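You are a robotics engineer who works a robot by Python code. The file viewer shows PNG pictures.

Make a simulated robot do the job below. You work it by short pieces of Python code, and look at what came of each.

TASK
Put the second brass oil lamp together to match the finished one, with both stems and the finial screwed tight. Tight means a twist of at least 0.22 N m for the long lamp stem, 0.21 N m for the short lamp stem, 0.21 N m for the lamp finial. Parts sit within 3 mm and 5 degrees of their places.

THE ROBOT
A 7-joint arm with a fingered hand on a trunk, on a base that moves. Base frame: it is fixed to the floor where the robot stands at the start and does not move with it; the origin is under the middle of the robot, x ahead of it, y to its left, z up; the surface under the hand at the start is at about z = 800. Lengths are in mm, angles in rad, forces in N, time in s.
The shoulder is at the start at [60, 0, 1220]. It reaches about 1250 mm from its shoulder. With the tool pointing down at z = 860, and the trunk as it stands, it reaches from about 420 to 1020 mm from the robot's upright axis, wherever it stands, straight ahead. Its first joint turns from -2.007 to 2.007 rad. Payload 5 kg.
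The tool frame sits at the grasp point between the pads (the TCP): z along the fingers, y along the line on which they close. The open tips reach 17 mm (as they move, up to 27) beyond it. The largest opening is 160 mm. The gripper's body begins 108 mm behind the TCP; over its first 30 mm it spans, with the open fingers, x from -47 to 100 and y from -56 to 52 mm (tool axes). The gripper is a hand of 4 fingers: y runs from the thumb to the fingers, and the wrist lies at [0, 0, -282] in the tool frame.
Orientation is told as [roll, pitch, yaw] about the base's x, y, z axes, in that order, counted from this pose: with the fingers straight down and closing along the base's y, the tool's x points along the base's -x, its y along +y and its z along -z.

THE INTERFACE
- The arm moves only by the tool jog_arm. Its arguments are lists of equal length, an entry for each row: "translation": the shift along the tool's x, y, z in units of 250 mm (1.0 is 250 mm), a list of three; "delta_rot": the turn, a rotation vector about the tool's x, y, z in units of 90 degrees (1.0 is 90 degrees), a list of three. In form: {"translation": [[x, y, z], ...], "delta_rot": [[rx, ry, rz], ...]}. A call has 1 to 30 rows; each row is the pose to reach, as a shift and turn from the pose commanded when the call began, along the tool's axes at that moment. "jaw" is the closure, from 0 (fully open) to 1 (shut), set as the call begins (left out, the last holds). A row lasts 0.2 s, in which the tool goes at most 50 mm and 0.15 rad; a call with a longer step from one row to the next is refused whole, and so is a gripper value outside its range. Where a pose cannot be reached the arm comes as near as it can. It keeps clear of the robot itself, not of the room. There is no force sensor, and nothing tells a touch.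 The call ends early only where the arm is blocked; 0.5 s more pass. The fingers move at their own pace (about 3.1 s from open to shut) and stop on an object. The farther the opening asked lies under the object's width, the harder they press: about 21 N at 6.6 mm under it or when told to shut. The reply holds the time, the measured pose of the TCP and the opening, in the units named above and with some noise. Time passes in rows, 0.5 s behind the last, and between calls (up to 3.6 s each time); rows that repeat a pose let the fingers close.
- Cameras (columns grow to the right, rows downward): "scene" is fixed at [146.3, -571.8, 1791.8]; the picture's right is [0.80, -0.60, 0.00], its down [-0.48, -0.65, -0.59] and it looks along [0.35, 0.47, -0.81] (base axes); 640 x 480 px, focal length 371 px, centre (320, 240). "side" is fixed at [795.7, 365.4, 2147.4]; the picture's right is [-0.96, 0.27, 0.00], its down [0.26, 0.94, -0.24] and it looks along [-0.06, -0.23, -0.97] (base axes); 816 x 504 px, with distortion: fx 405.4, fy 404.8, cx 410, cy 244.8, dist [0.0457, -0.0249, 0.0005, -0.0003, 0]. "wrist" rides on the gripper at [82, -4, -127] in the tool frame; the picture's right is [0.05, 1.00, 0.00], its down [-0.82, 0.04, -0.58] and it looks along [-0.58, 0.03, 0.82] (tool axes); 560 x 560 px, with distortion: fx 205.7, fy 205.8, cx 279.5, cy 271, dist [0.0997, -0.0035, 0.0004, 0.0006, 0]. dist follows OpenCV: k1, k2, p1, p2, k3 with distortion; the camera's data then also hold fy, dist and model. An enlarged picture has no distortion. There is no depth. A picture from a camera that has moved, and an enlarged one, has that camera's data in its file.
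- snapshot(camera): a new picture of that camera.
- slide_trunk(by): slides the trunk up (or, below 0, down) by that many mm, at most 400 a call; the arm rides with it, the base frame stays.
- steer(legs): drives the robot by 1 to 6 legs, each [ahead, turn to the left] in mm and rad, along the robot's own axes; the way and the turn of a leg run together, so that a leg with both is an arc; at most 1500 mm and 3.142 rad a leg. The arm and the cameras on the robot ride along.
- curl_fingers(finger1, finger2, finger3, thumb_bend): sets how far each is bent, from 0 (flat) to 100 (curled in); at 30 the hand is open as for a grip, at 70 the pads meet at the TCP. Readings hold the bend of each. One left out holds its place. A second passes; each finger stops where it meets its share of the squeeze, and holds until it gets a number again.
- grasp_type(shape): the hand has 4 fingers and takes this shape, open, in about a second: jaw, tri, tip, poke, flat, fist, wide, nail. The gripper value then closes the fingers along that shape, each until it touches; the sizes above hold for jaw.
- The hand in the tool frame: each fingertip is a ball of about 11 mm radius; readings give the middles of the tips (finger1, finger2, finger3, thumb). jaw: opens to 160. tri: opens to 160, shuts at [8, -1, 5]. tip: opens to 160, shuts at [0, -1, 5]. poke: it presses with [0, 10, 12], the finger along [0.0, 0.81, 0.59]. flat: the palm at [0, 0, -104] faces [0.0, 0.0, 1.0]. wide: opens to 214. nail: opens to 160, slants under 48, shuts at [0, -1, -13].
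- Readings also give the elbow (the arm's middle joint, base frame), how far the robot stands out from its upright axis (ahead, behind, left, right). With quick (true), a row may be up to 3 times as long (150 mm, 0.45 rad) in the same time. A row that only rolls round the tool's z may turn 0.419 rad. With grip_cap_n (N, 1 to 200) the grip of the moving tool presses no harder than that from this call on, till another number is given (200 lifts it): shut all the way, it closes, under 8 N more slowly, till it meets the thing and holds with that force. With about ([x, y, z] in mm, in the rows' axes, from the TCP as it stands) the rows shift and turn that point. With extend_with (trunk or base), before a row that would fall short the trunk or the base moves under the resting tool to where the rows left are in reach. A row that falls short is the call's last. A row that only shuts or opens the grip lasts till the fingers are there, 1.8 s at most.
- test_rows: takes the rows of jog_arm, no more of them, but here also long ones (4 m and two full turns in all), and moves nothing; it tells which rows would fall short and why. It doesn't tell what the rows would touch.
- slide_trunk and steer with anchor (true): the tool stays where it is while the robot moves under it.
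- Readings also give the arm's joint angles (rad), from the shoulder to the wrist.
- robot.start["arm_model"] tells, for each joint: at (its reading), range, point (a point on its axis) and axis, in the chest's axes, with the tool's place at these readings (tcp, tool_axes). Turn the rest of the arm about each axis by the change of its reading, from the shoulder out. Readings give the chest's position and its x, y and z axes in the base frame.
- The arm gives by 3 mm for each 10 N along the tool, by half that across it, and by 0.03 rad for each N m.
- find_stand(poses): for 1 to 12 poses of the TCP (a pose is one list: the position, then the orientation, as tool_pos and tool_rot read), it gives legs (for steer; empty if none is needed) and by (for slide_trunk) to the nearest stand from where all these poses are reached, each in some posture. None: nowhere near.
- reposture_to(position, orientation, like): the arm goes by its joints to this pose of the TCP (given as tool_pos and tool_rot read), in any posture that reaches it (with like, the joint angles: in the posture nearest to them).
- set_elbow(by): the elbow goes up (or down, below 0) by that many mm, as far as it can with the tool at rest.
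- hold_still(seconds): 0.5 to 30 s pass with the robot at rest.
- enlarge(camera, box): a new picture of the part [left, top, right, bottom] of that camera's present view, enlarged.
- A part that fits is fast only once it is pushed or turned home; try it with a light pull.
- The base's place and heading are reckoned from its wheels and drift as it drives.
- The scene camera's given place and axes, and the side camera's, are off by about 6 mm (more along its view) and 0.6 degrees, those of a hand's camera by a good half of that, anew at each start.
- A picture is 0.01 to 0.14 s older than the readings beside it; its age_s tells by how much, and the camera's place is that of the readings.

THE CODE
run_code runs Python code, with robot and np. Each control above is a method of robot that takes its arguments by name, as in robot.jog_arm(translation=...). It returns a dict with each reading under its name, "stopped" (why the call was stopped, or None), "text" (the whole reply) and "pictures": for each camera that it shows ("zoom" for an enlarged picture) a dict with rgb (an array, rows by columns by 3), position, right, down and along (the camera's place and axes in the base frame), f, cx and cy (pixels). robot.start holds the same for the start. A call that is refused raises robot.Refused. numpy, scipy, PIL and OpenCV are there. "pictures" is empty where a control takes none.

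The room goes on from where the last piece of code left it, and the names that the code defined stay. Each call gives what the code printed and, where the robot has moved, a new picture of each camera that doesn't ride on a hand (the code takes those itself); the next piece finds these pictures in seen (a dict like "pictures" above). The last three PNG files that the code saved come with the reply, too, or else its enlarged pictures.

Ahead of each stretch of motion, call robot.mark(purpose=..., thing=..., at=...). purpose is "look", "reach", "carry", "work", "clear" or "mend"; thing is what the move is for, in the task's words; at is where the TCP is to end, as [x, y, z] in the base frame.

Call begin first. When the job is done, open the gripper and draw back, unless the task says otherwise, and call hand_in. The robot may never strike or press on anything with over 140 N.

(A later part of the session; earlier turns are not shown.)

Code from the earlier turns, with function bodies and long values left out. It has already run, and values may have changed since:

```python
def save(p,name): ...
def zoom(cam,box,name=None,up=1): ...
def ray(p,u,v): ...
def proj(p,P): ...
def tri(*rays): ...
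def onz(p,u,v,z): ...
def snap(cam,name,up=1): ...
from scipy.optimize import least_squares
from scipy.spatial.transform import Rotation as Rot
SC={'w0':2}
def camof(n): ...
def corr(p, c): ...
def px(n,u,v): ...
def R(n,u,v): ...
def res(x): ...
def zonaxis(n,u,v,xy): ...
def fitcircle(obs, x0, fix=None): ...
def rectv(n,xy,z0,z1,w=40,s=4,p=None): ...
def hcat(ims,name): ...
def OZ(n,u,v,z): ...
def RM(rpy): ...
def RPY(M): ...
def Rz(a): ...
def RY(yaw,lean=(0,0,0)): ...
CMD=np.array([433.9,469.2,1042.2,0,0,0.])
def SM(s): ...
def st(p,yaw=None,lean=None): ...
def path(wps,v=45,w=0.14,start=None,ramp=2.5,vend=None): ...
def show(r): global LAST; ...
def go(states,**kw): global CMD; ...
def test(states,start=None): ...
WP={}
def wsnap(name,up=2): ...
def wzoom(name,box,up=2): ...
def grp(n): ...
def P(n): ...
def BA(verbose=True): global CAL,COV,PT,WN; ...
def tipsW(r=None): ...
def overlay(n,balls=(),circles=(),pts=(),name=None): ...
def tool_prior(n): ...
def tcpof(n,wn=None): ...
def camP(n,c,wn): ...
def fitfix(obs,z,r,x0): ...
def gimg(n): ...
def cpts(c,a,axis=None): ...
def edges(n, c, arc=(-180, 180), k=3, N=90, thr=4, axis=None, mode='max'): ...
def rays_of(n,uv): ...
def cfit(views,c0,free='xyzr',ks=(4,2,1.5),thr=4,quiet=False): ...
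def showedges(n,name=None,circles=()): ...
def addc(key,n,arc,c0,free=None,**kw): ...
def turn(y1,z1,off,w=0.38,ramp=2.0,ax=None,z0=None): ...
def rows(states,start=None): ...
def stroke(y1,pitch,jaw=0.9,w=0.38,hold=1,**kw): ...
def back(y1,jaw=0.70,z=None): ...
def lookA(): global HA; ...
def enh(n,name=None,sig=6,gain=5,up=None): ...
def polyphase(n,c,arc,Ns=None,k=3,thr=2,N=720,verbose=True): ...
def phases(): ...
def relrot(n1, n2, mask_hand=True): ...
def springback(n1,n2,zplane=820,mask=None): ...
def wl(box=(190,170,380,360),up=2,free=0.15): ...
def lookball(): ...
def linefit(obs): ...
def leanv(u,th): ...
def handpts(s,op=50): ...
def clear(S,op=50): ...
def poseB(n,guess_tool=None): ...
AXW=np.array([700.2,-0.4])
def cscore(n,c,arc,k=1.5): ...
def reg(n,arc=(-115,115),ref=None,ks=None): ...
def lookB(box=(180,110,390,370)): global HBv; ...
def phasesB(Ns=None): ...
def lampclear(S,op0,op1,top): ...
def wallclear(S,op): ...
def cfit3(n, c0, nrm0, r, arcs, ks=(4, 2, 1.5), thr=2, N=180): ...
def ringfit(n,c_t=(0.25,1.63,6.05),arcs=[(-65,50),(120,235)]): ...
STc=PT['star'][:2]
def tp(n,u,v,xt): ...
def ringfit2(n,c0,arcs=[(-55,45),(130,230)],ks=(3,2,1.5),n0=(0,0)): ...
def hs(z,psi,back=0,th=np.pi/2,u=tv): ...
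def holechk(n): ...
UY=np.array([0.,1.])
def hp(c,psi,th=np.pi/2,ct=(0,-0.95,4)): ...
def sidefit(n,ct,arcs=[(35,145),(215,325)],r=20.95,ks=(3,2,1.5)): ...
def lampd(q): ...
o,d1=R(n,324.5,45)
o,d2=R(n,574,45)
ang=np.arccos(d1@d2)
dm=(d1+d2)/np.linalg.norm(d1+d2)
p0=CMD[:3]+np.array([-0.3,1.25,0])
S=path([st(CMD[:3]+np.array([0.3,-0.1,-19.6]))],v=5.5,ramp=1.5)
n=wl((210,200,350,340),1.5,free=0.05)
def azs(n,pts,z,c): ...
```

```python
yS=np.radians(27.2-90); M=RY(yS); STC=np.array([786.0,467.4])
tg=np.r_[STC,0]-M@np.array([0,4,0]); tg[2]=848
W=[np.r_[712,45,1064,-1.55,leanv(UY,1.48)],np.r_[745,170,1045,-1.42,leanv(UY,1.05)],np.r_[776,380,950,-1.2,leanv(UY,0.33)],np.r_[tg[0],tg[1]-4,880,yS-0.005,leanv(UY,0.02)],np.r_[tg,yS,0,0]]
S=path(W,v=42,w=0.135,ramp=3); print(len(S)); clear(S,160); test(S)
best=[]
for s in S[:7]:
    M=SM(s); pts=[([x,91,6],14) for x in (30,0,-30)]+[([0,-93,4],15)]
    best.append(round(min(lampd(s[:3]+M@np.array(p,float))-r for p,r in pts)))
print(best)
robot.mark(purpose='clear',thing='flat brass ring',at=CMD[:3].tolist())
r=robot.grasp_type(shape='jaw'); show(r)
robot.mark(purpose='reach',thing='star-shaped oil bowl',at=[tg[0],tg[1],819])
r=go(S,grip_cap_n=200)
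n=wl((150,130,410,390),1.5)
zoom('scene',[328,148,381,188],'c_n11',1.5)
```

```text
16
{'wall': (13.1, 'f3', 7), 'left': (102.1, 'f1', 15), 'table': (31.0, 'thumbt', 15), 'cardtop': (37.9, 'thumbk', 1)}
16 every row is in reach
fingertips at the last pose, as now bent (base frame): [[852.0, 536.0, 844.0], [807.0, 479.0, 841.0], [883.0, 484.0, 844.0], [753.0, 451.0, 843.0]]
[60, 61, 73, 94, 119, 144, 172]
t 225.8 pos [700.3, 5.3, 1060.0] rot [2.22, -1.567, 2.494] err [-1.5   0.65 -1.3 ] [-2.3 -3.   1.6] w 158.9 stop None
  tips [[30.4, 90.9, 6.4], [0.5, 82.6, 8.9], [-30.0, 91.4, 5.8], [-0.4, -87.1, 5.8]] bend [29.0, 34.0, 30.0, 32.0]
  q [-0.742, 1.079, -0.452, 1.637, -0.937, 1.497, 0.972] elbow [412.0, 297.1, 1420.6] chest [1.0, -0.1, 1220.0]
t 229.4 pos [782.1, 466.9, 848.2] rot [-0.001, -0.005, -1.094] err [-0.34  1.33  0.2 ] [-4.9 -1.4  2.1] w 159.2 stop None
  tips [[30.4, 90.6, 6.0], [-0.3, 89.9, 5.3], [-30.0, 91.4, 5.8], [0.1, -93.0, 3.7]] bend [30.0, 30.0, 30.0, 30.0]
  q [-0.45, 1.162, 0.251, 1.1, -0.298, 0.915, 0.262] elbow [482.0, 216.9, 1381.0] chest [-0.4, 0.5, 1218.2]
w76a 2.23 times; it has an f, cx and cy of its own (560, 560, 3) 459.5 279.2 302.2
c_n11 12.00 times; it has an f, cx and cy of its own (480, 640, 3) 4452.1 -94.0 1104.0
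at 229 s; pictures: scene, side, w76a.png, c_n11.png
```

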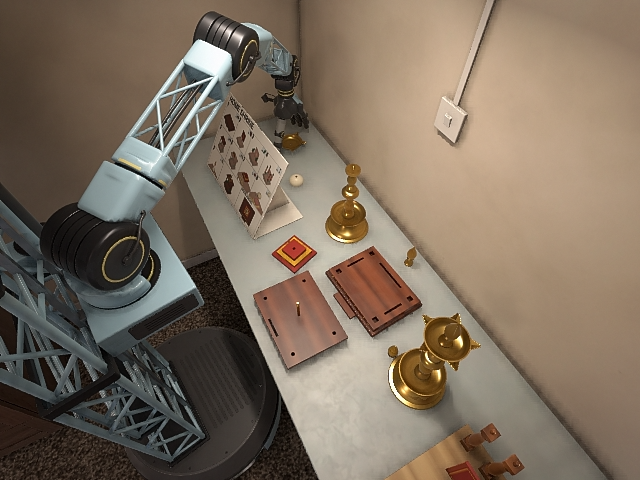

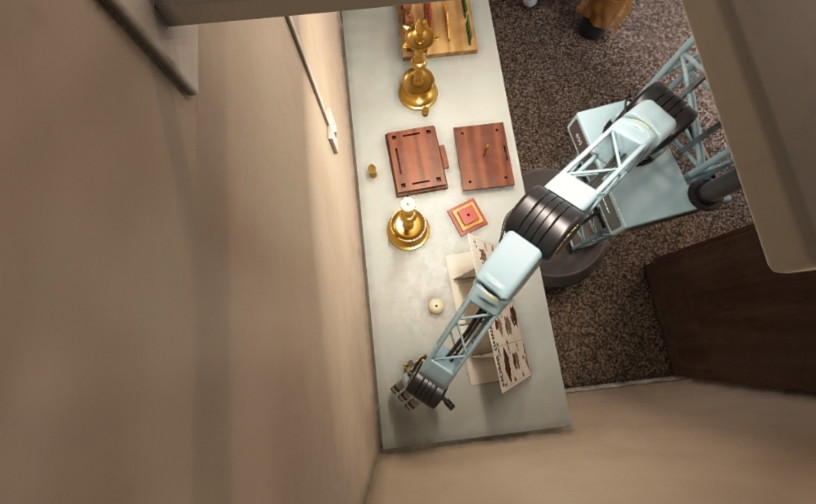

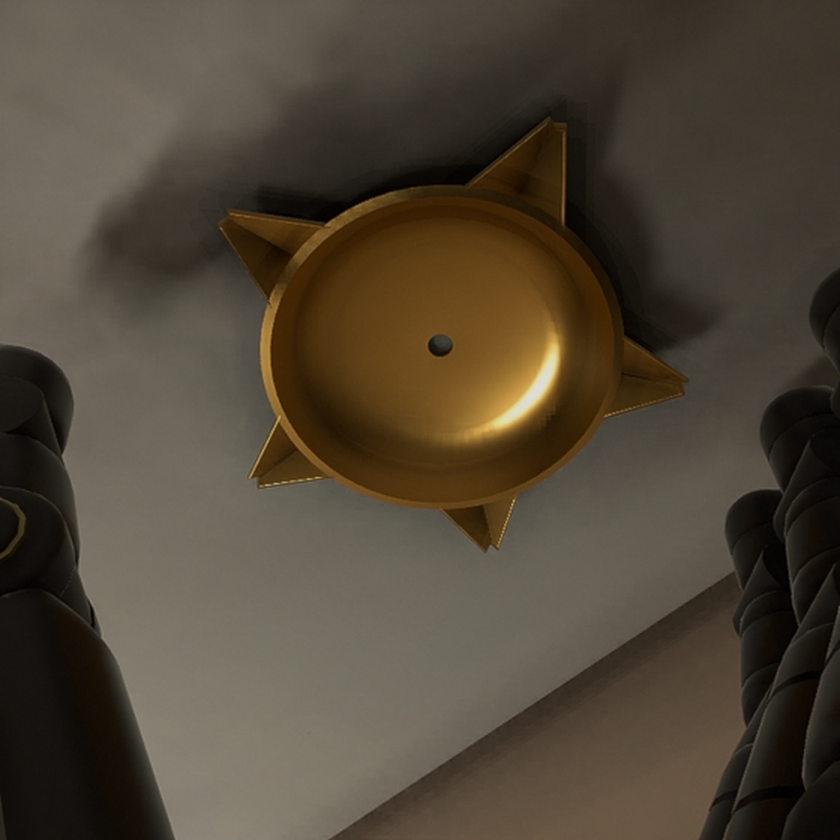

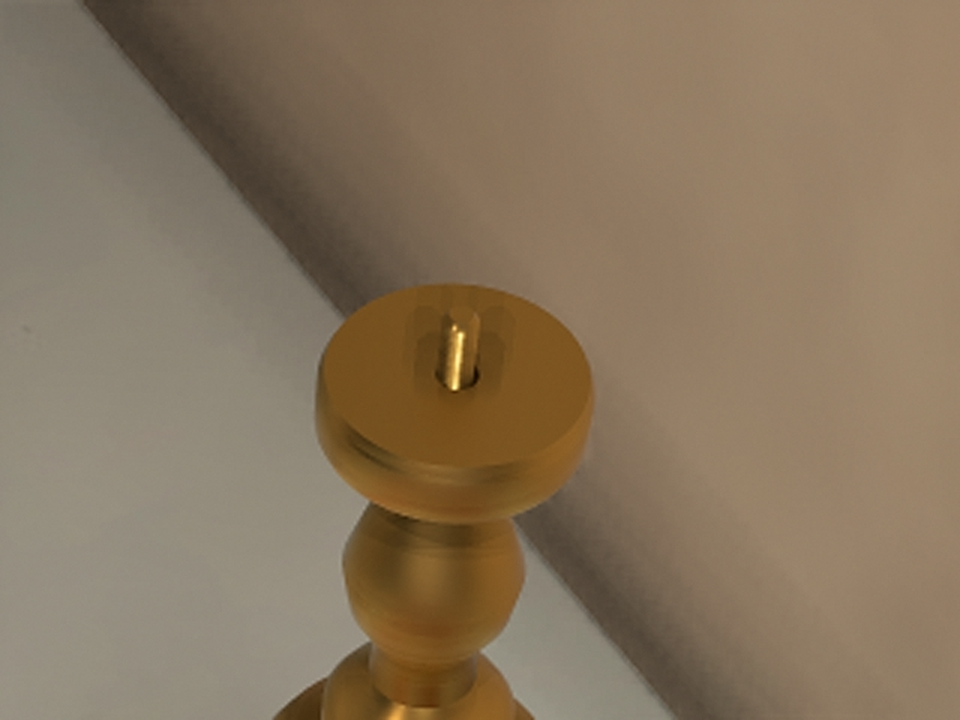

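```python
n='w76a'; t,M=tcpof(n)
SR=cfit({n:(0,360)},np.r_[STC,818.5,47],'xyr',ks=(4,2,1.5),thr=2); showedges(n)
print('hole',OZ(n,440.5,345,803.4)); print('tool',M.T@(SR[:3]-t),'tcp',t)
azs(n,[(558,121),(686,387),(492,550),(254,482),(224,216)],820.5,SR[:2])
```

```text
circle [786.7  466.17 818.5   47.09] n 89 med 0.12
hole [786.9  466.24 803.4 ]
tool [-2.31  4.49 30.38] tcp [781.62 466.31 848.87]
w76a [786.91 466.27] [  99.4   27.   -44.8 -116.6  170.9] [27.4 27.  27.2 27.4 26.9] [64.5 64.1 64.4 64.3 64.4]
at 229 s; pictures: w76a.png
```

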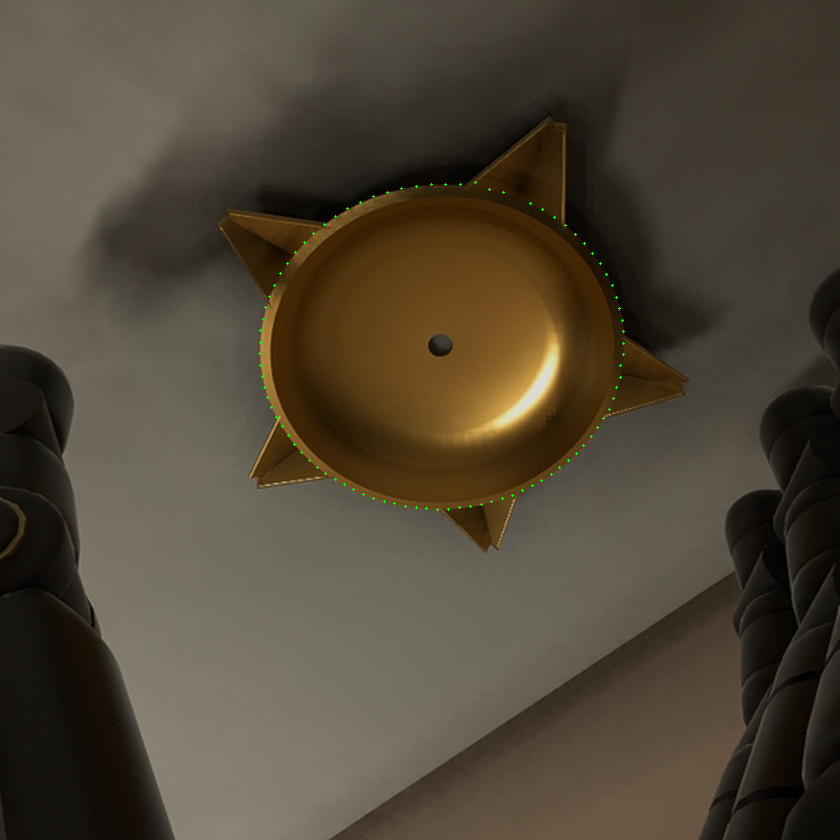

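```python
S=path([st([783.4,464.4,832]),st([783.4,464.4,819.8])],v=10,ramp=1.5); print(len(S))
robot.mark(purpose='reach',thing='star-shaped oil bowl',at=S[-1][:3].tolist())
r=go(S)
n=wl((130,150,430,410),1.5); t,M=tcpof(n)
def starfit(n,c0,ks=(5,3,2,1.5),arcs=None):
    t,M=tcpof(n); dy=np.degrees(WP[n][0][3])+90   # azimuth of the spout under the middle finger
    arcs=arcs or [(dy+72*k+17,dy+72*k+55) for k in range(5)]
    x=cfit3(n,c0,[0,0],47.09,arcs,ks=ks); print('tool',M.T@(x[:3]-t),'tcp',t,t-CMD[:3]); showedges(n); return x
x=starfit(n,SR[:3])
```

```text
4
t 230.7 pos [782.5, 463.9, 820.7] rot [0.001, -0.005, -1.095] err [-0.9 -0.5  0.9] [-4.  -3.2  1.1] w 159.2 stop None
  tips [[30.4, 90.6, 6.0], [-0.3, 89.9, 5.3], [-30.0, 91.4, 5.8], [0.1, -93.0, 3.7]] bend [30.0, 30.0, 30.0, 30.0]
  q [-0.45, 1.201, 0.244, 1.089, -0.3, 0.887, 0.258] elbow [488.1, 217.6, 1360.3] chest [-0.4, 0.4, 1218.2]
w77a 1.96 times; it has an f, cx and cy of its own (560, 560, 3) 402.3 279.3 264.1
c [787.19 464.46 810.87] tilt deg [-2.37 -2.97] n 86 med 0.147
tool [-1.47  4.9   9.29] tcp [782.13 463.56 820.16] [-1.27 -0.84  0.36]
at 231 s; pictures: scene, side, w77a.png
```

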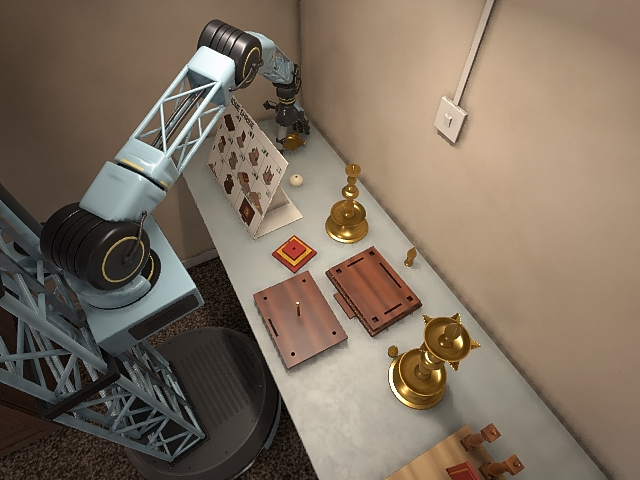

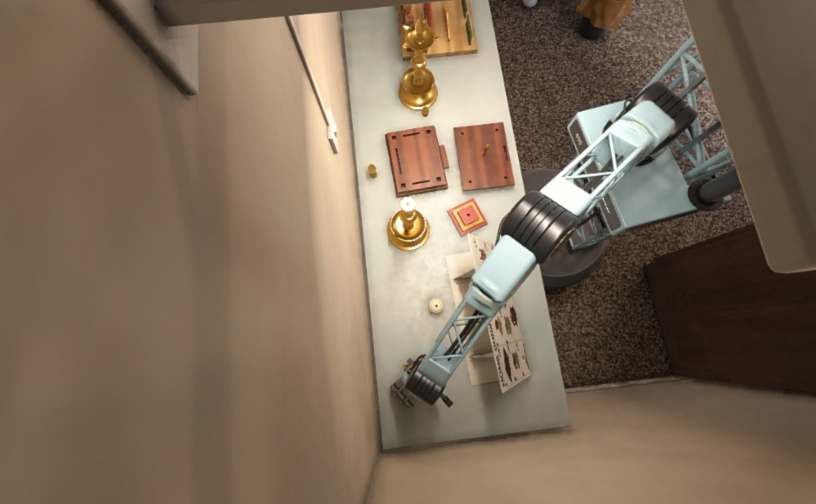

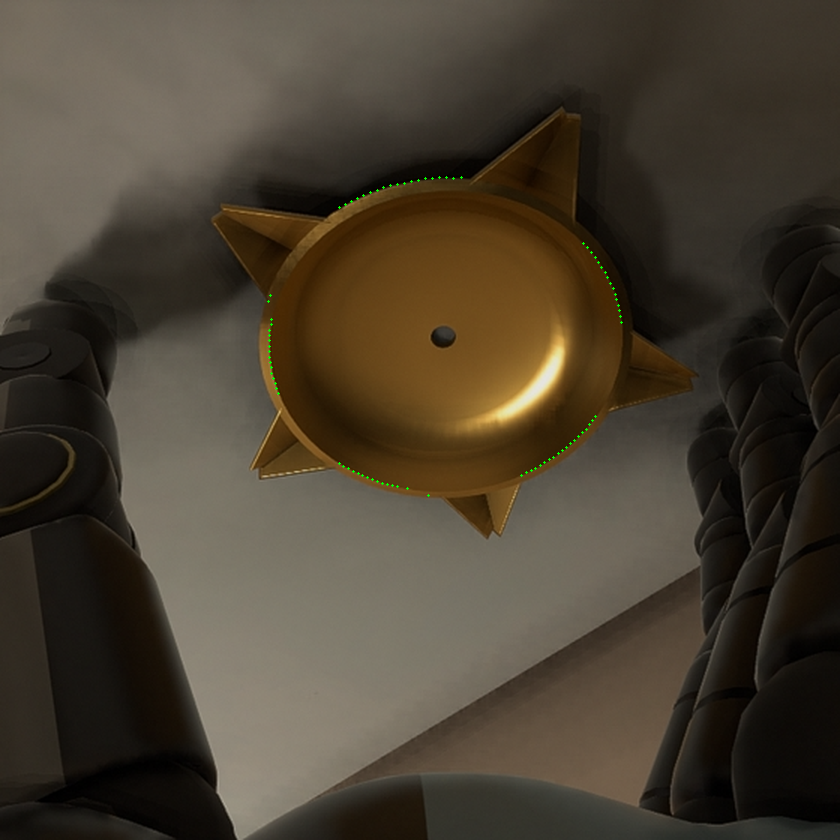

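```python
n='w77a'; t,M=tcpof(n); h=OZ(n,443,336.5,803.4); print('hole',h,M.T@(h-t))
s=st([783.9,464.6,818.6])
robot.mark(purpose='reach',thing='star-shaped oil bowl',at=s[:3].tolist())
r=go([s])
r=robot.curl_fingers(finger1=54,finger3=54,thumb_bend=54); show(r)
n=wl((130,150,430,410),1.5)
zoom('scene',[262,110,326,158],'c_s1',1.5)
```

```text
hole [786.1  467.01 803.4 ] [ 1.33  5.1  16.75]
t 231.1 pos [782.2, 464.1, 818.0] rot [0.001, -0.005, -1.095] err [-1.7 -0.5 -0.6] [-4.  -3.2  1.1] w 159.2 stop None
  tips [[30.4, 90.6, 6.0], [-0.3, 89.9, 5.3], [-30.0, 91.4, 5.8], [0.1, -93.0, 3.7]] bend [30.0, 30.0, 30.0, 30.0]
  q [-0.45, 1.203, 0.244, 1.087, -0.3, 0.885, 0.258] elbow [488.0, 222.1, 1358.6] chest [-0.3, 0.4, 1218.2]
t 232.4 pos [785.6, 465.0, 821.4] rot [0.017, 0.003, -1.096] err [1.7 0.4 2.8] [ 10.4 -13.7   0. ] w 134.4 stop None
  tips [[30.0, 63.3, 13.2], [-0.3, 89.9, 5.3], [-30.1, 63.4, 13.6], [0.9, -83.4, 7.2]] bend [43.0, 30.0, 43.0, 32.0]
  q [-0.447, 1.192, 0.246, 1.101, -0.302, 0.862, 0.258] elbow [490.7, 217.2, 1365.0] chest [-0.6, 0.0, 1218.3]
w78a 1.96 times; it has an f, cx and cy of its own (560, 560, 3) 402.3 279.3 264.1
c_s1 10.00 times; it has an f, cx and cy of its own (480, 640, 3) 3710.1 580.0 1300.0
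at 232 s; pictures: scene, side, w78a.png, c_s1.png
```

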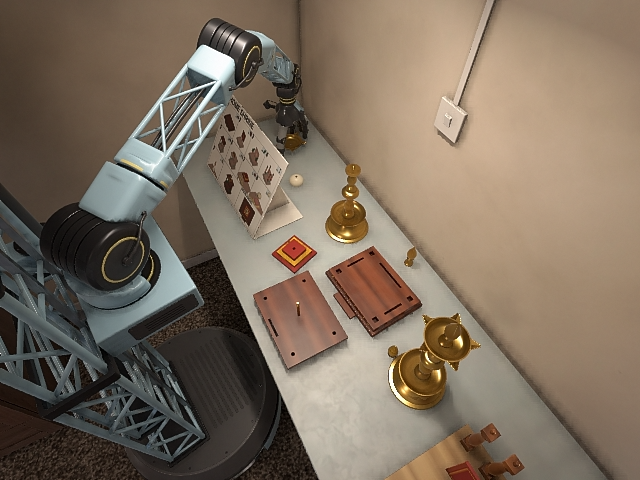

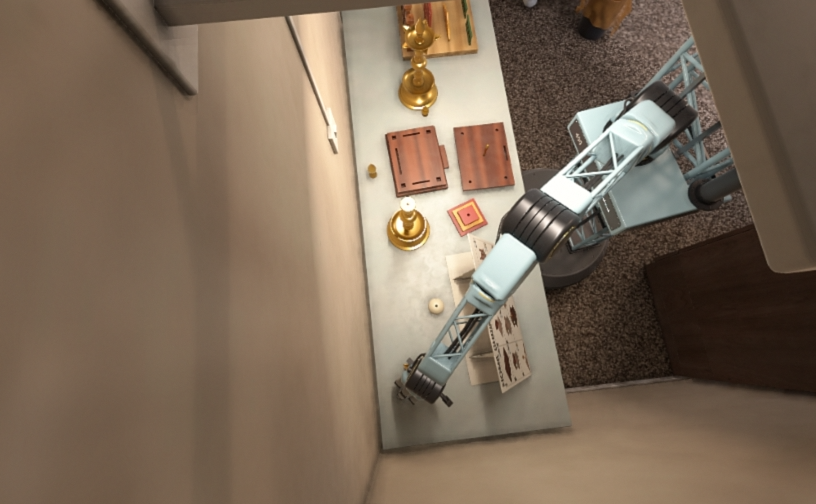

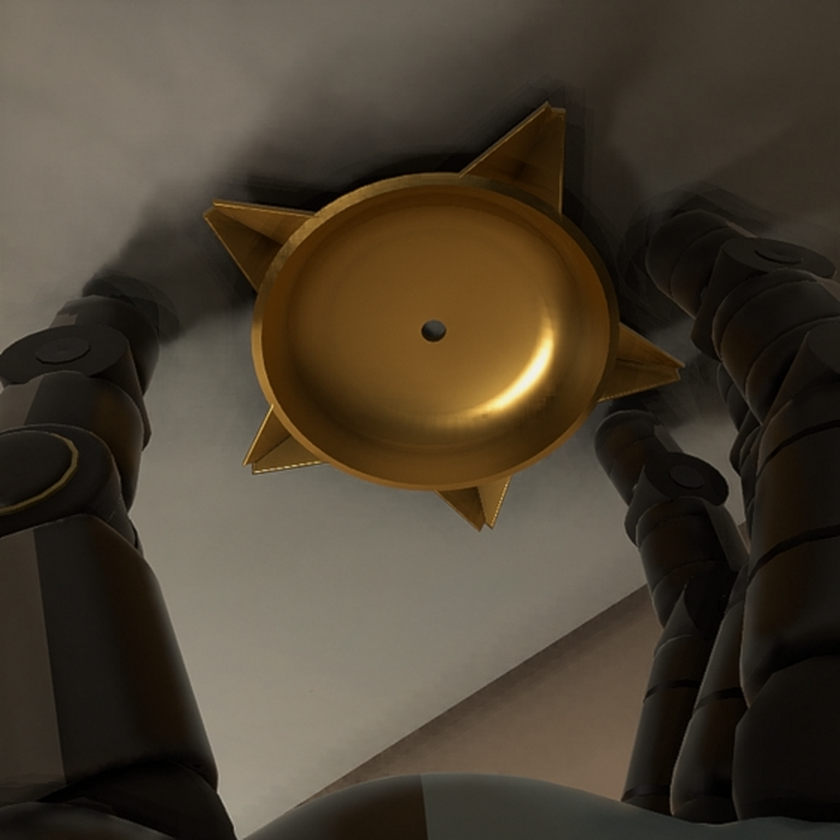

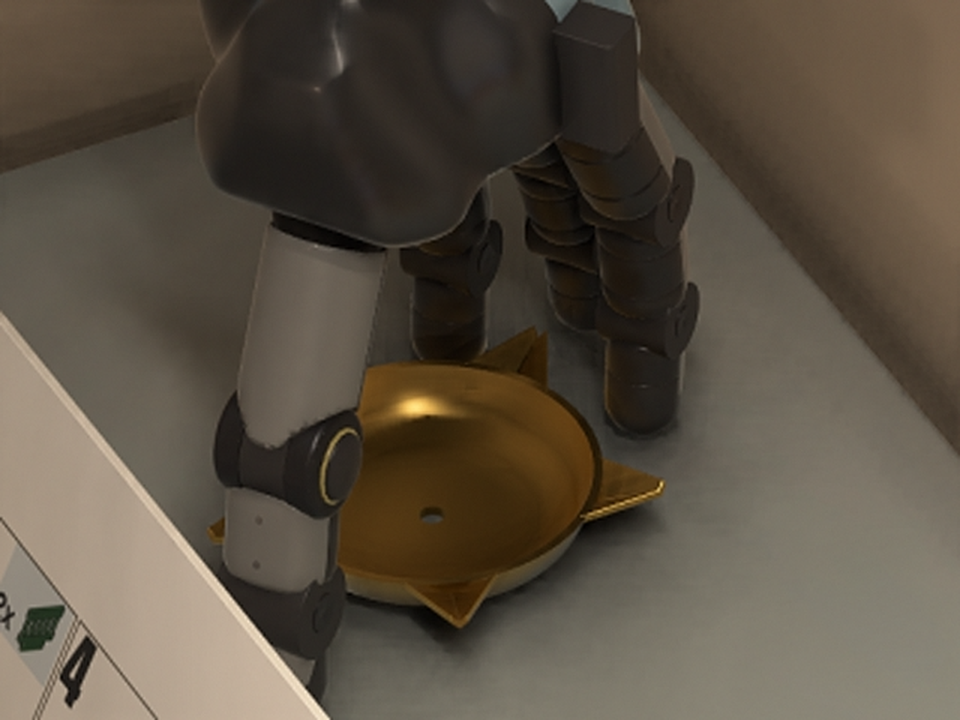

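```python
s=st([783.6,464.8,828.0])
robot.mark(purpose='reach',thing='star-shaped oil bowl',at=s[:3].tolist())
r=go([st([783.8,464.7,824]),s],grip_cap_n=15)
n=wl((130,150,430,410),1.5)
```

```text
t 233.3 pos [781.8, 463.1, 827.3] rot [0.0, -0.001, -1.096] err [-1.8 -1.7 -0.7] [-0.9 -0.5  0.1] w 113.4 stop None
  tips [[30.2, 52.1, 12.5], [-0.3, 89.9, 5.3], [-30.1, 52.4, 13.4], [0.1, -71.7, 9.5]] bend [48.0, 30.0, 48.0, 36.0]
  q [-0.447, 1.19, 0.248, 1.093, -0.297, 0.892, 0.255] elbow [487.6, 214.9, 1365.2] chest [-0.3, 0.4, 1218.1]
w79a 1.96 times; it has an f, cx and cy of its own (560, 560, 3) 402.3 279.3 264.1
at 233 s; pictures: scene, side, w79a.png
```

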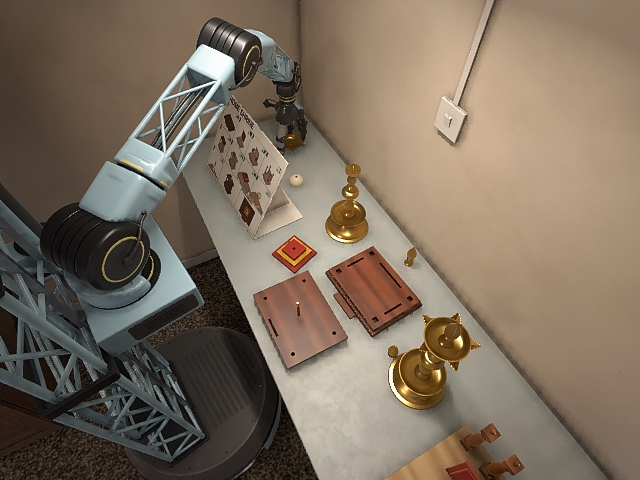

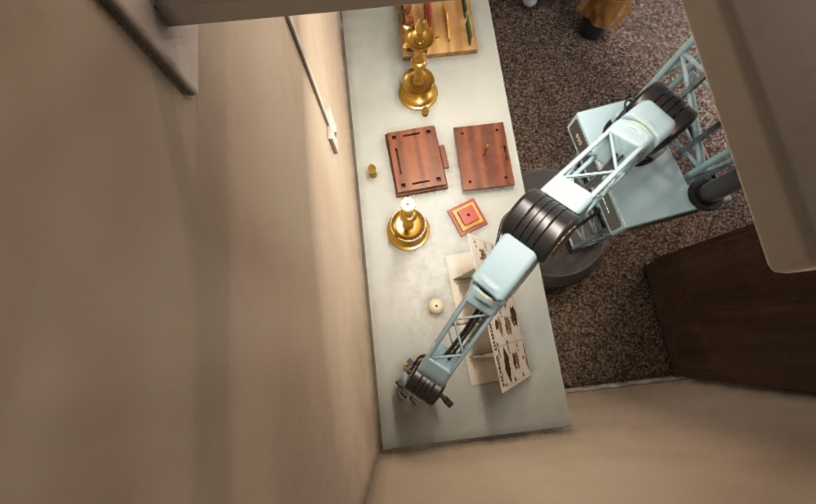

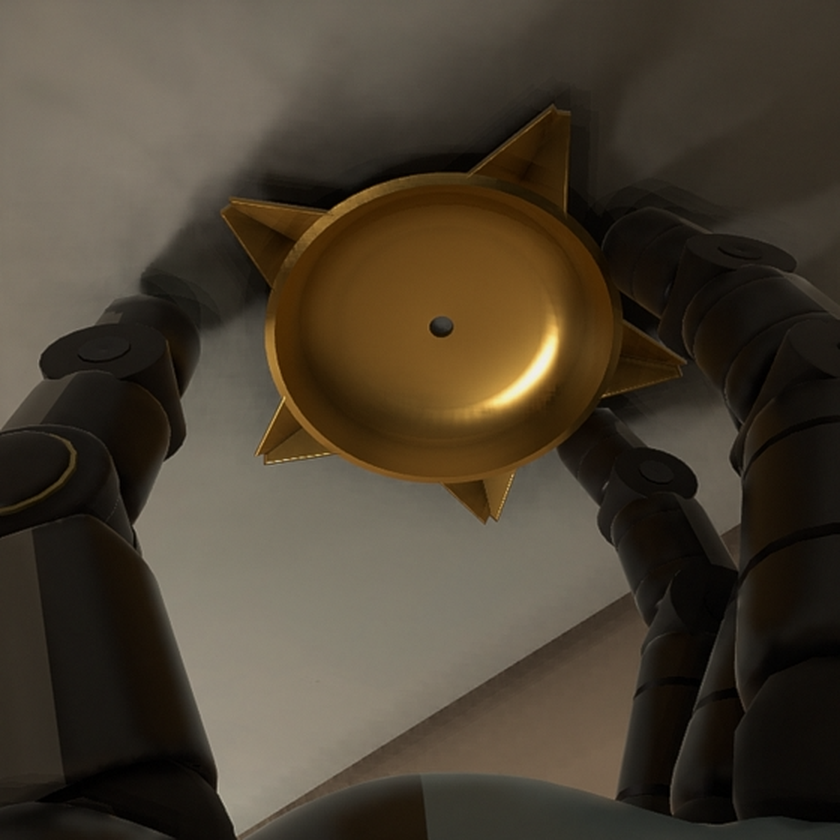

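```python
r=robot.curl_fingers(finger1=54,finger3=54,thumb_bend=48); show(r)
n=wl((130,150,430,410),1.5)
zoom('scene',[262,110,326,158],'c_s2',1.5)
```

```text
t 234.6 pos [782.0, 463.3, 827.4] rot [-0.002, -0.001, -1.096] err [-1.6 -1.5 -0.6] [-1.8  1.3  0.1] w 104.9 stop None
  tips [[30.4, 49.0, 9.2], [-0.3, 89.9, 5.3], [-29.5, 47.8, 8.2], [0.5, -67.4, 6.0]] bend [50.0, 30.0, 51.0, 43.0]
  q [-0.447, 1.192, 0.248, 1.091, -0.297, 0.894, 0.255] elbow [486.8, 215.9, 1366.9] chest [-0.3, 0.4, 1218.2]
w80a 1.96 times; it has an f, cx and cy of its own (560, 560, 3) 402.3 279.3 264.1
c_s2 10.00 times; it has an f, cx and cy of its own (480, 640, 3) 3710.1 580.0 1300.0
at 235 s; pictures: scene, side, w80a.png, c_s2.png
```

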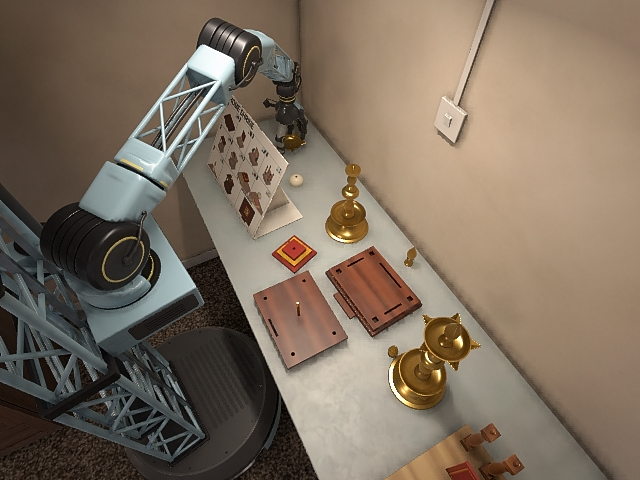

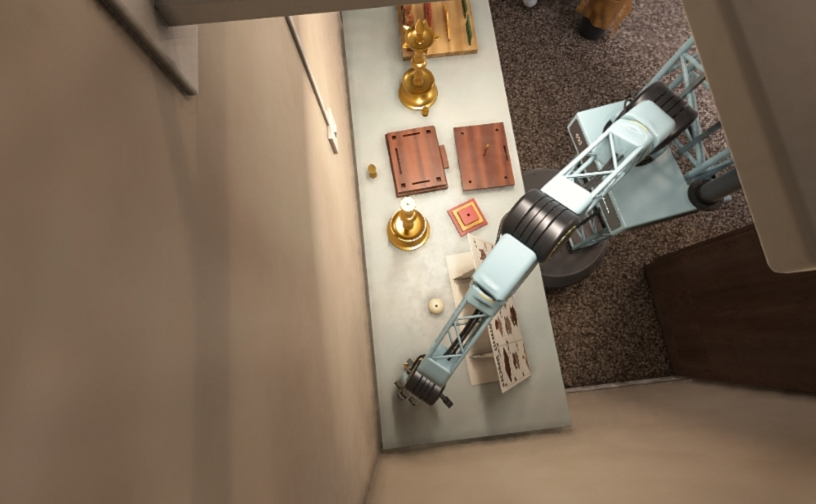

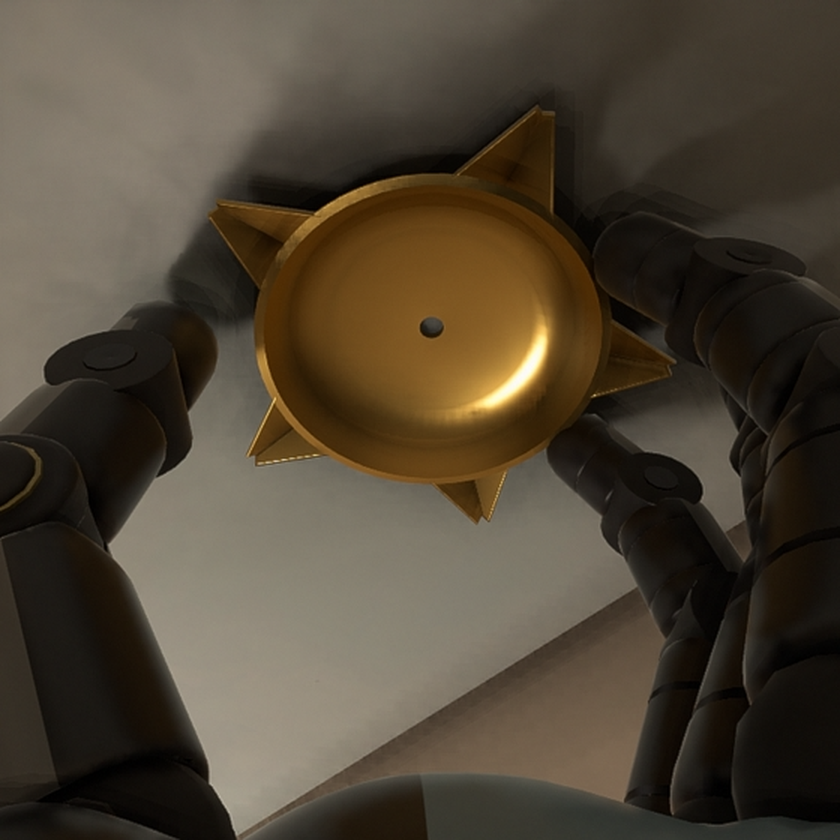

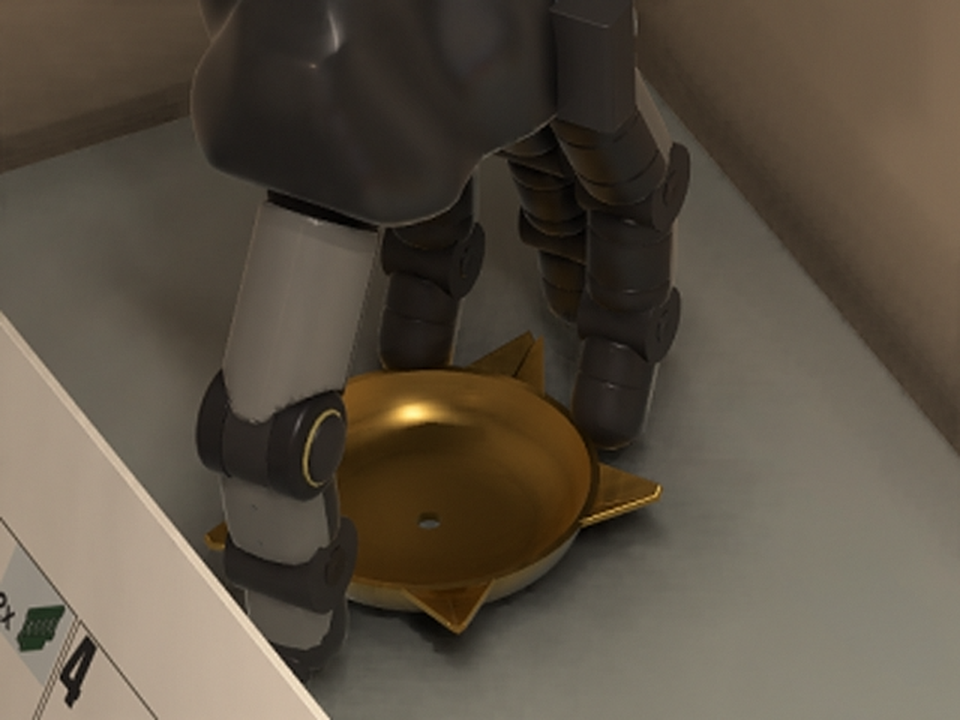

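```python
s=st([783.0,465.0,820.4])
robot.mark(purpose='mend',thing='star-shaped oil bowl',at=s[:3].tolist())
r=robot.curl_fingers(finger1=48,finger3=48,thumb_bend=44); show(r)
r=go([st([783.2,464.9,823.5]),s])
n=wl((130,150,430,410),1.5)
```

```text
t 235.5 pos [781.9, 463.2, 827.6] rot [0.0, -0.001, -1.096] err [-1.7 -1.6 -0.4] [-0.9 -0.5  0.1] w 108.3 stop None
  tips [[29.2, 55.1, 6.9], [-0.3, 89.9, 5.3], [-29.8, 54.3, 6.4], [0.0, -64.2, 4.5]] bend [48.0, 30.0, 48.0, 43.0]
  q [-0.447, 1.19, 0.248, 1.091, -0.297, 0.894, 0.255] elbow [486.4, 217.5, 1364.1] chest [-0.3, 0.4, 1218.2]
t 236.4 pos [781.4, 465.1, 821.5] rot [0.0, -0.001, -1.096] err [-1.6  0.1  1.1] [-0.9 -0.5  0.1] w 108.3 stop None
  tips [[30.5, 55.2, 6.0], [-0.3, 89.9, 5.3], [-29.8, 54.3, 6.4], [-0.2, -64.9, 4.4]] bend [48.0, 30.0, 48.0, 43.0]
  q [-0.449, 1.199, 0.246, 1.086, -0.297, 0.888, 0.255] elbow [485.6, 215.7, 1358.7] chest [-0.3, 0.4, 1218.2]
w81a 1.96 times; it has an f, cx and cy of its own (560, 560, 3) 402.3 279.3 264.1
at 236 s; pictures: scene, side, w81a.png
```

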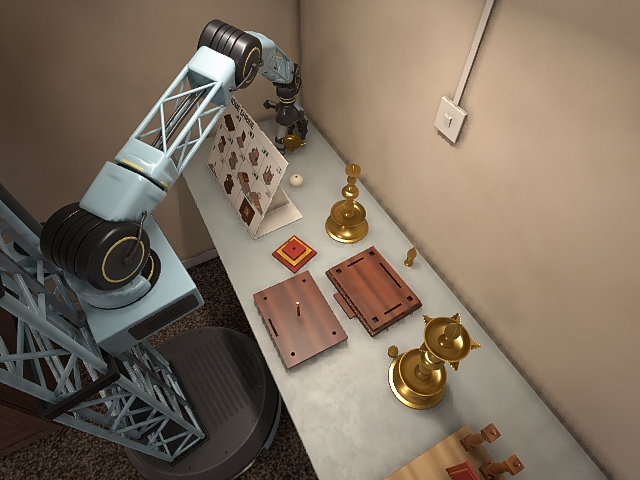

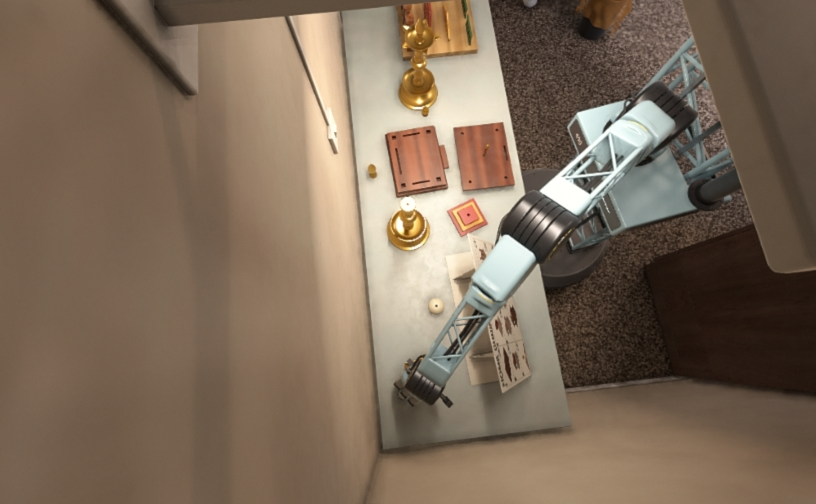

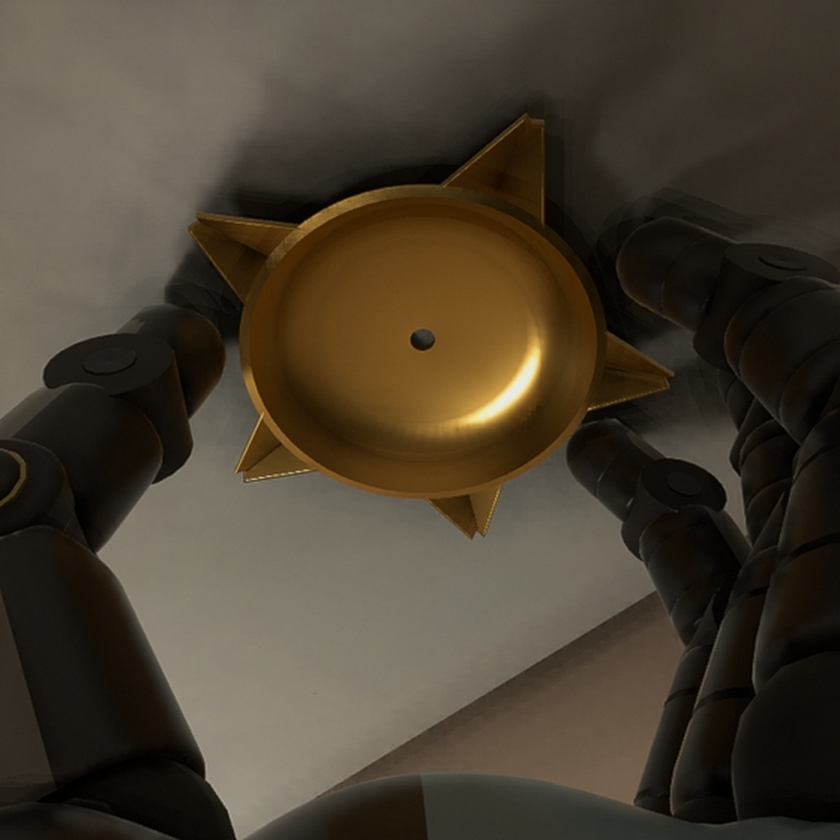

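```python
s=st([782.6,464.7,818.8])
robot.mark(purpose='reach',thing='star-shaped oil bowl',at=s[:3].tolist())
r=go([s])
r=robot.curl_fingers(finger1=55,finger3=55,thumb_bend=50); show(r)
n=wl((130,150,430,410),1.5)
```

```text
t 237.1 pos [781.1, 465.0, 818.1] rot [0.002, -0.001, -1.096] err [-1.5  0.3 -0.7] [ 0.  -2.2  0.1] w 108.3 stop None
  tips [[30.5, 55.2, 6.0], [-0.3, 89.9, 5.3], [-29.8, 54.3, 6.4], [-0.2, -64.9, 4.4]] bend [48.0, 30.0, 48.0, 43.0]
  q [-0.449, 1.201, 0.246, 1.091, -0.298, 0.881, 0.257] elbow [485.4, 219.3, 1359.5] chest [-0.4, 0.3, 1218.2]
t 238.4 pos [781.2, 465.0, 818.0] rot [0.007, -0.002, -1.096] err [-1.4  0.3 -0.8] [ 1.4 -7.1  0.1] w 87.8 stop None
  tips [[30.7, 44.8, 6.1], [-0.3, 89.9, 5.3], [-29.2, 45.1, 6.7], [0.4, -53.1, 3.6]] bend [53.0, 30.0, 53.0, 50.0]
  q [-0.45, 1.199, 0.244, 1.094, -0.298, 0.878, 0.258] elbow [487.4, 217.3, 1363.5] chest [-0.4, 0.3, 1218.2]
w82a 1.96 times; it has an f, cx and cy of its own (560, 560, 3) 402.3 279.3 264.1
at 238 s; pictures: scene, side, w82a.png
```

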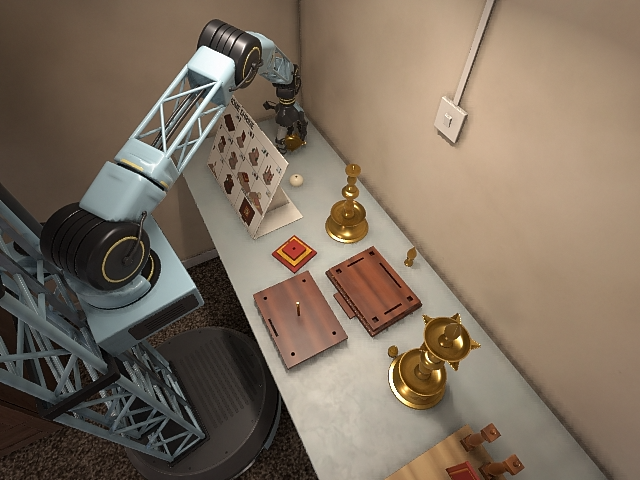

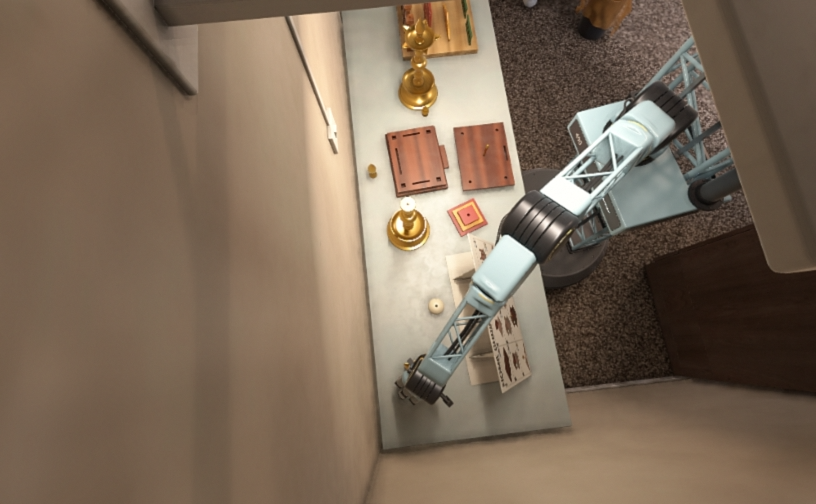

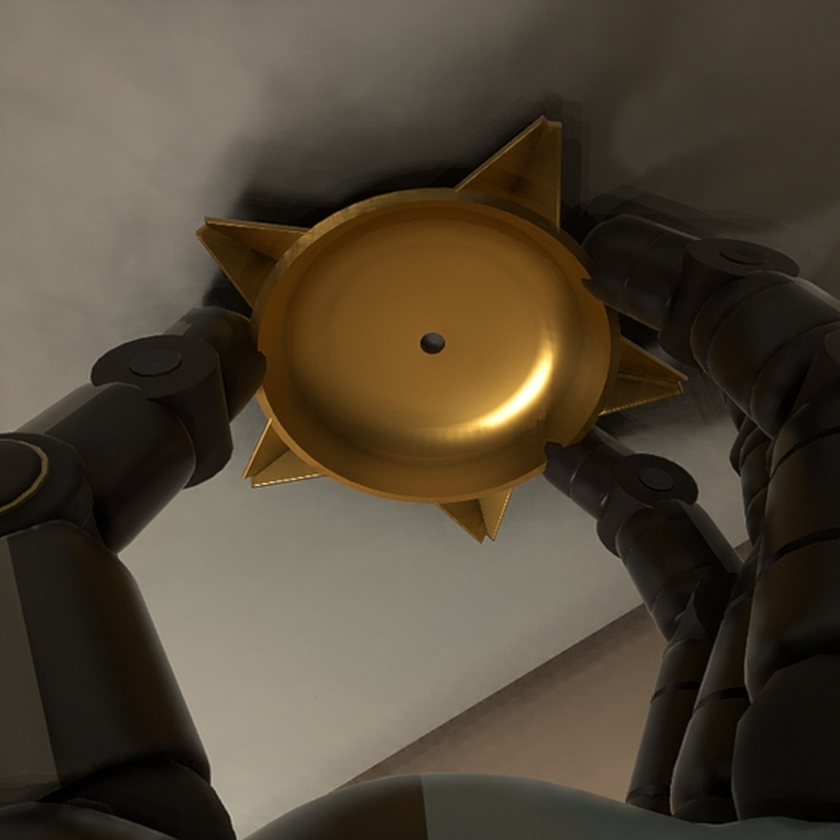

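```python
S=path([st([782.4,463,827]),st([781,425,840])],v=7.5,ramp=2); print(len(S))
robot.mark(purpose='carry',thing='star-shaped oil bowl',at=[700,0,1100])
r=go(S)
n=wl((130,150,430,410),1.5)
```

```text
9
t 240.5 pos [780.1, 424.6, 840.2] rot [-0.001, 0.002, -1.097] err [-0.9 -0.4  0.2] [ 1.3  1.8 -0.9] w 87.7 stop None
  tips [[30.7, 44.8, 6.1], [-0.3, 89.9, 5.3], [-29.2, 45.1, 6.7], [0.4, -53.1, 3.6]] bend [53.0, 30.0, 53.0, 50.0]
  q [-0.4, 1.129, 0.244, 1.199, -0.295, 0.846, 0.229] elbow [487.3, 190.9, 1395.7] chest [-0.1, 0.3, 1218.2]
w83a 1.96 times; it has an f, cx and cy of its own (560, 560, 3) 402.3 279.3 264.1
at 241 s; pictures: scene, side, w83a.png
```

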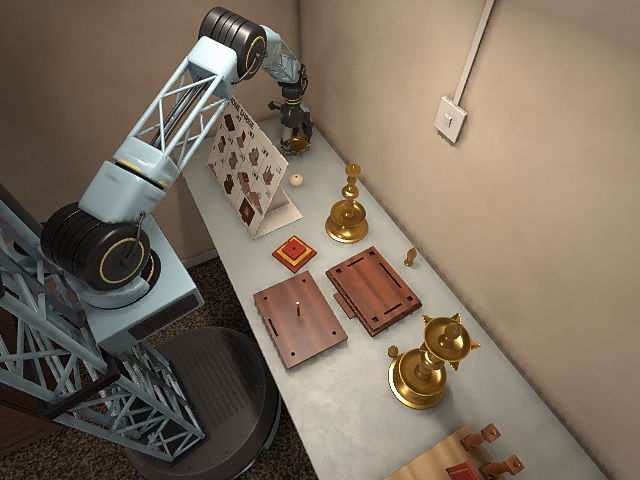

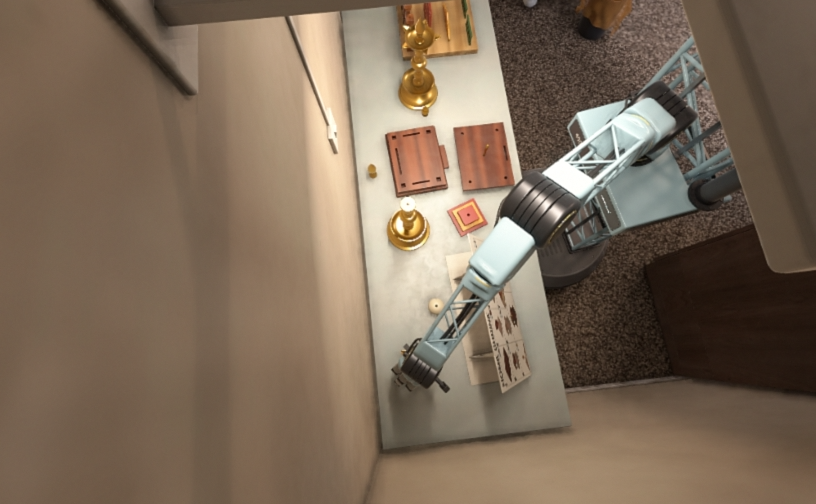

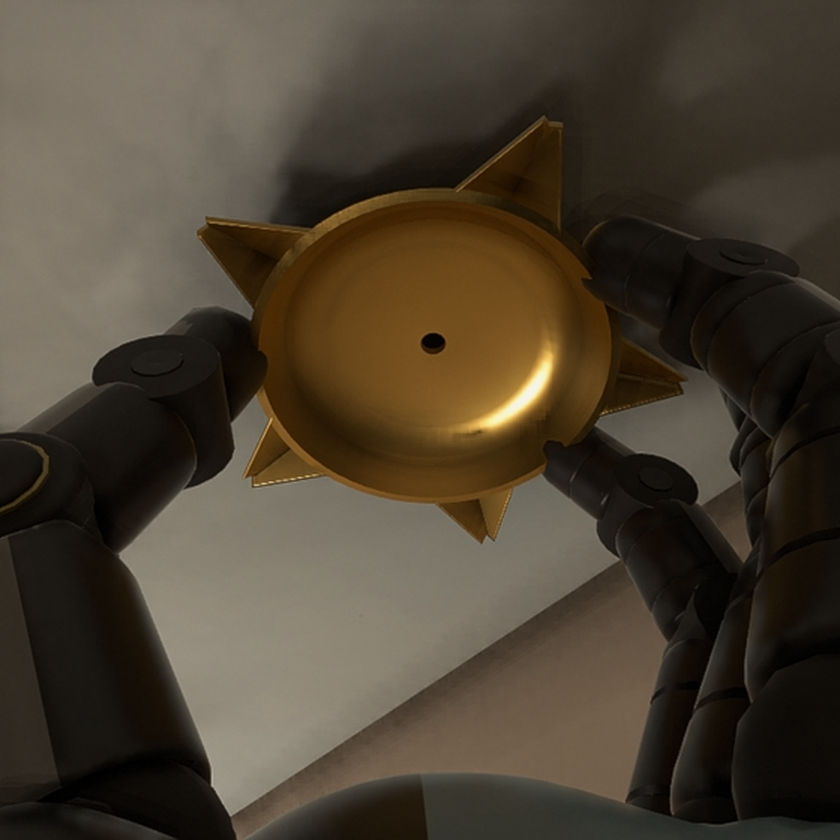

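```python
def starpnp(n,tips,hole,az0):
    p=P(n); U=np.array([px(n,*q) for q in tips+[hole]])
    def model(x):
        a=x[5]+np.radians([72,0,-72,-144,144]); Q=np.r_[np.stack([64.3*np.cos(a),64.3*np.sin(a),17.1+0*a],1),[[0,0,0]]]
        return x[:3]+Q@Rot.from_rotvec([x[3],x[4],0]).as_matrix().T
    t,M=tcpof(n); s=least_squares(lambda x:(proj(p,model(x))-U).ravel(),np.r_[t+M@np.array([0,2,15]),0,0,az0]); x=s.x
    print('hole',x[:3],'tilt',np.degrees(x[3:5]),'az',np.degrees(x[5]),'res',np.abs(s.fun).max().round(2),'tool',M.T@(x[:3]-t)); return x
starpnp('w76a',[(558,121),(686,387),(492,550),(254,482),(224,216)],(440.5,345),0.47)
x=starpnp('w83a',[(553,119.5),(684,386),(489,541),(248,481),(201,226)],(433,343),0.47)
t,M=tcpof('w83a'); ctS=M.T@(x[:3]-t)
yL=CMD[3]+np.radians(92.8)-x[5]; print(yL)
M=RY(yL); hv=np.r_[AXW,1078.5+6+3.2]-M@ctS+np.array([0.8,0,0.6]); print(hv)
S=path([st([778,395,900],-1.0),st([755,230,1060],-0.55),st([722,90,1128],-0.15),st([hv[0]+1,hv[1]+5,1120],yL-0.005),st(hv,yL)],v=34,ramp=4)
print(len(S)); clear(S,100); test(S)
print([round(min(lampd(s[:3]+SM(s)@np.array([66*np.cos(a),66*np.sin(a),zz])) for a in np.linspace(0,6.28,24) for zz in (0,19))) for s in S[-9:]],np.round(np.array(S)[-9:,:3]))
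```

```text
hole [786.95 466.18 803.23] tilt [-0.34 -0.3 ] az 27.186447685279635 res 0.65 tool [-2.34  4.73 45.64]
hole [782.38 425.24 824.31] tilt [0.43 0.34] az 28.071302935892813 res 1.19 tool [ 0.01  2.39 15.24]
0.03366211404221864
[ 701.09   -2.78 1103.54]
20
{'wall': (24.8, 'f3', 0), 'left': (144.5, 'f1', 0), 'table': (30.0, 'thumbt', 0), 'cardtop': (103.0, 'cam', 5)}
20 every row is in reach
fingertips at the last pose, as now bent (base frame): [[669.0, 41.0, 1097.0], [697.0, 87.0, 1097.0], [729.0, 43.0, 1096.0], [702.0, -56.0, 1099.0]]
[114, 90, 68, 45, 30, 41, 59, 63, 58] [[ 746.  187. 1089.]
 [ 739.  159. 1107.]
 [ 731.  129. 1120.]
 [ 724.   97. 1128.]
 [ 716.   64. 1128.]
 [ 709.   32. 1126.]
 [ 703.    8. 1122.]
 [ 701.   -1. 1111.]
 [ 701.   -3. 1104.]]
at 241 s; pictures: scene, side
```

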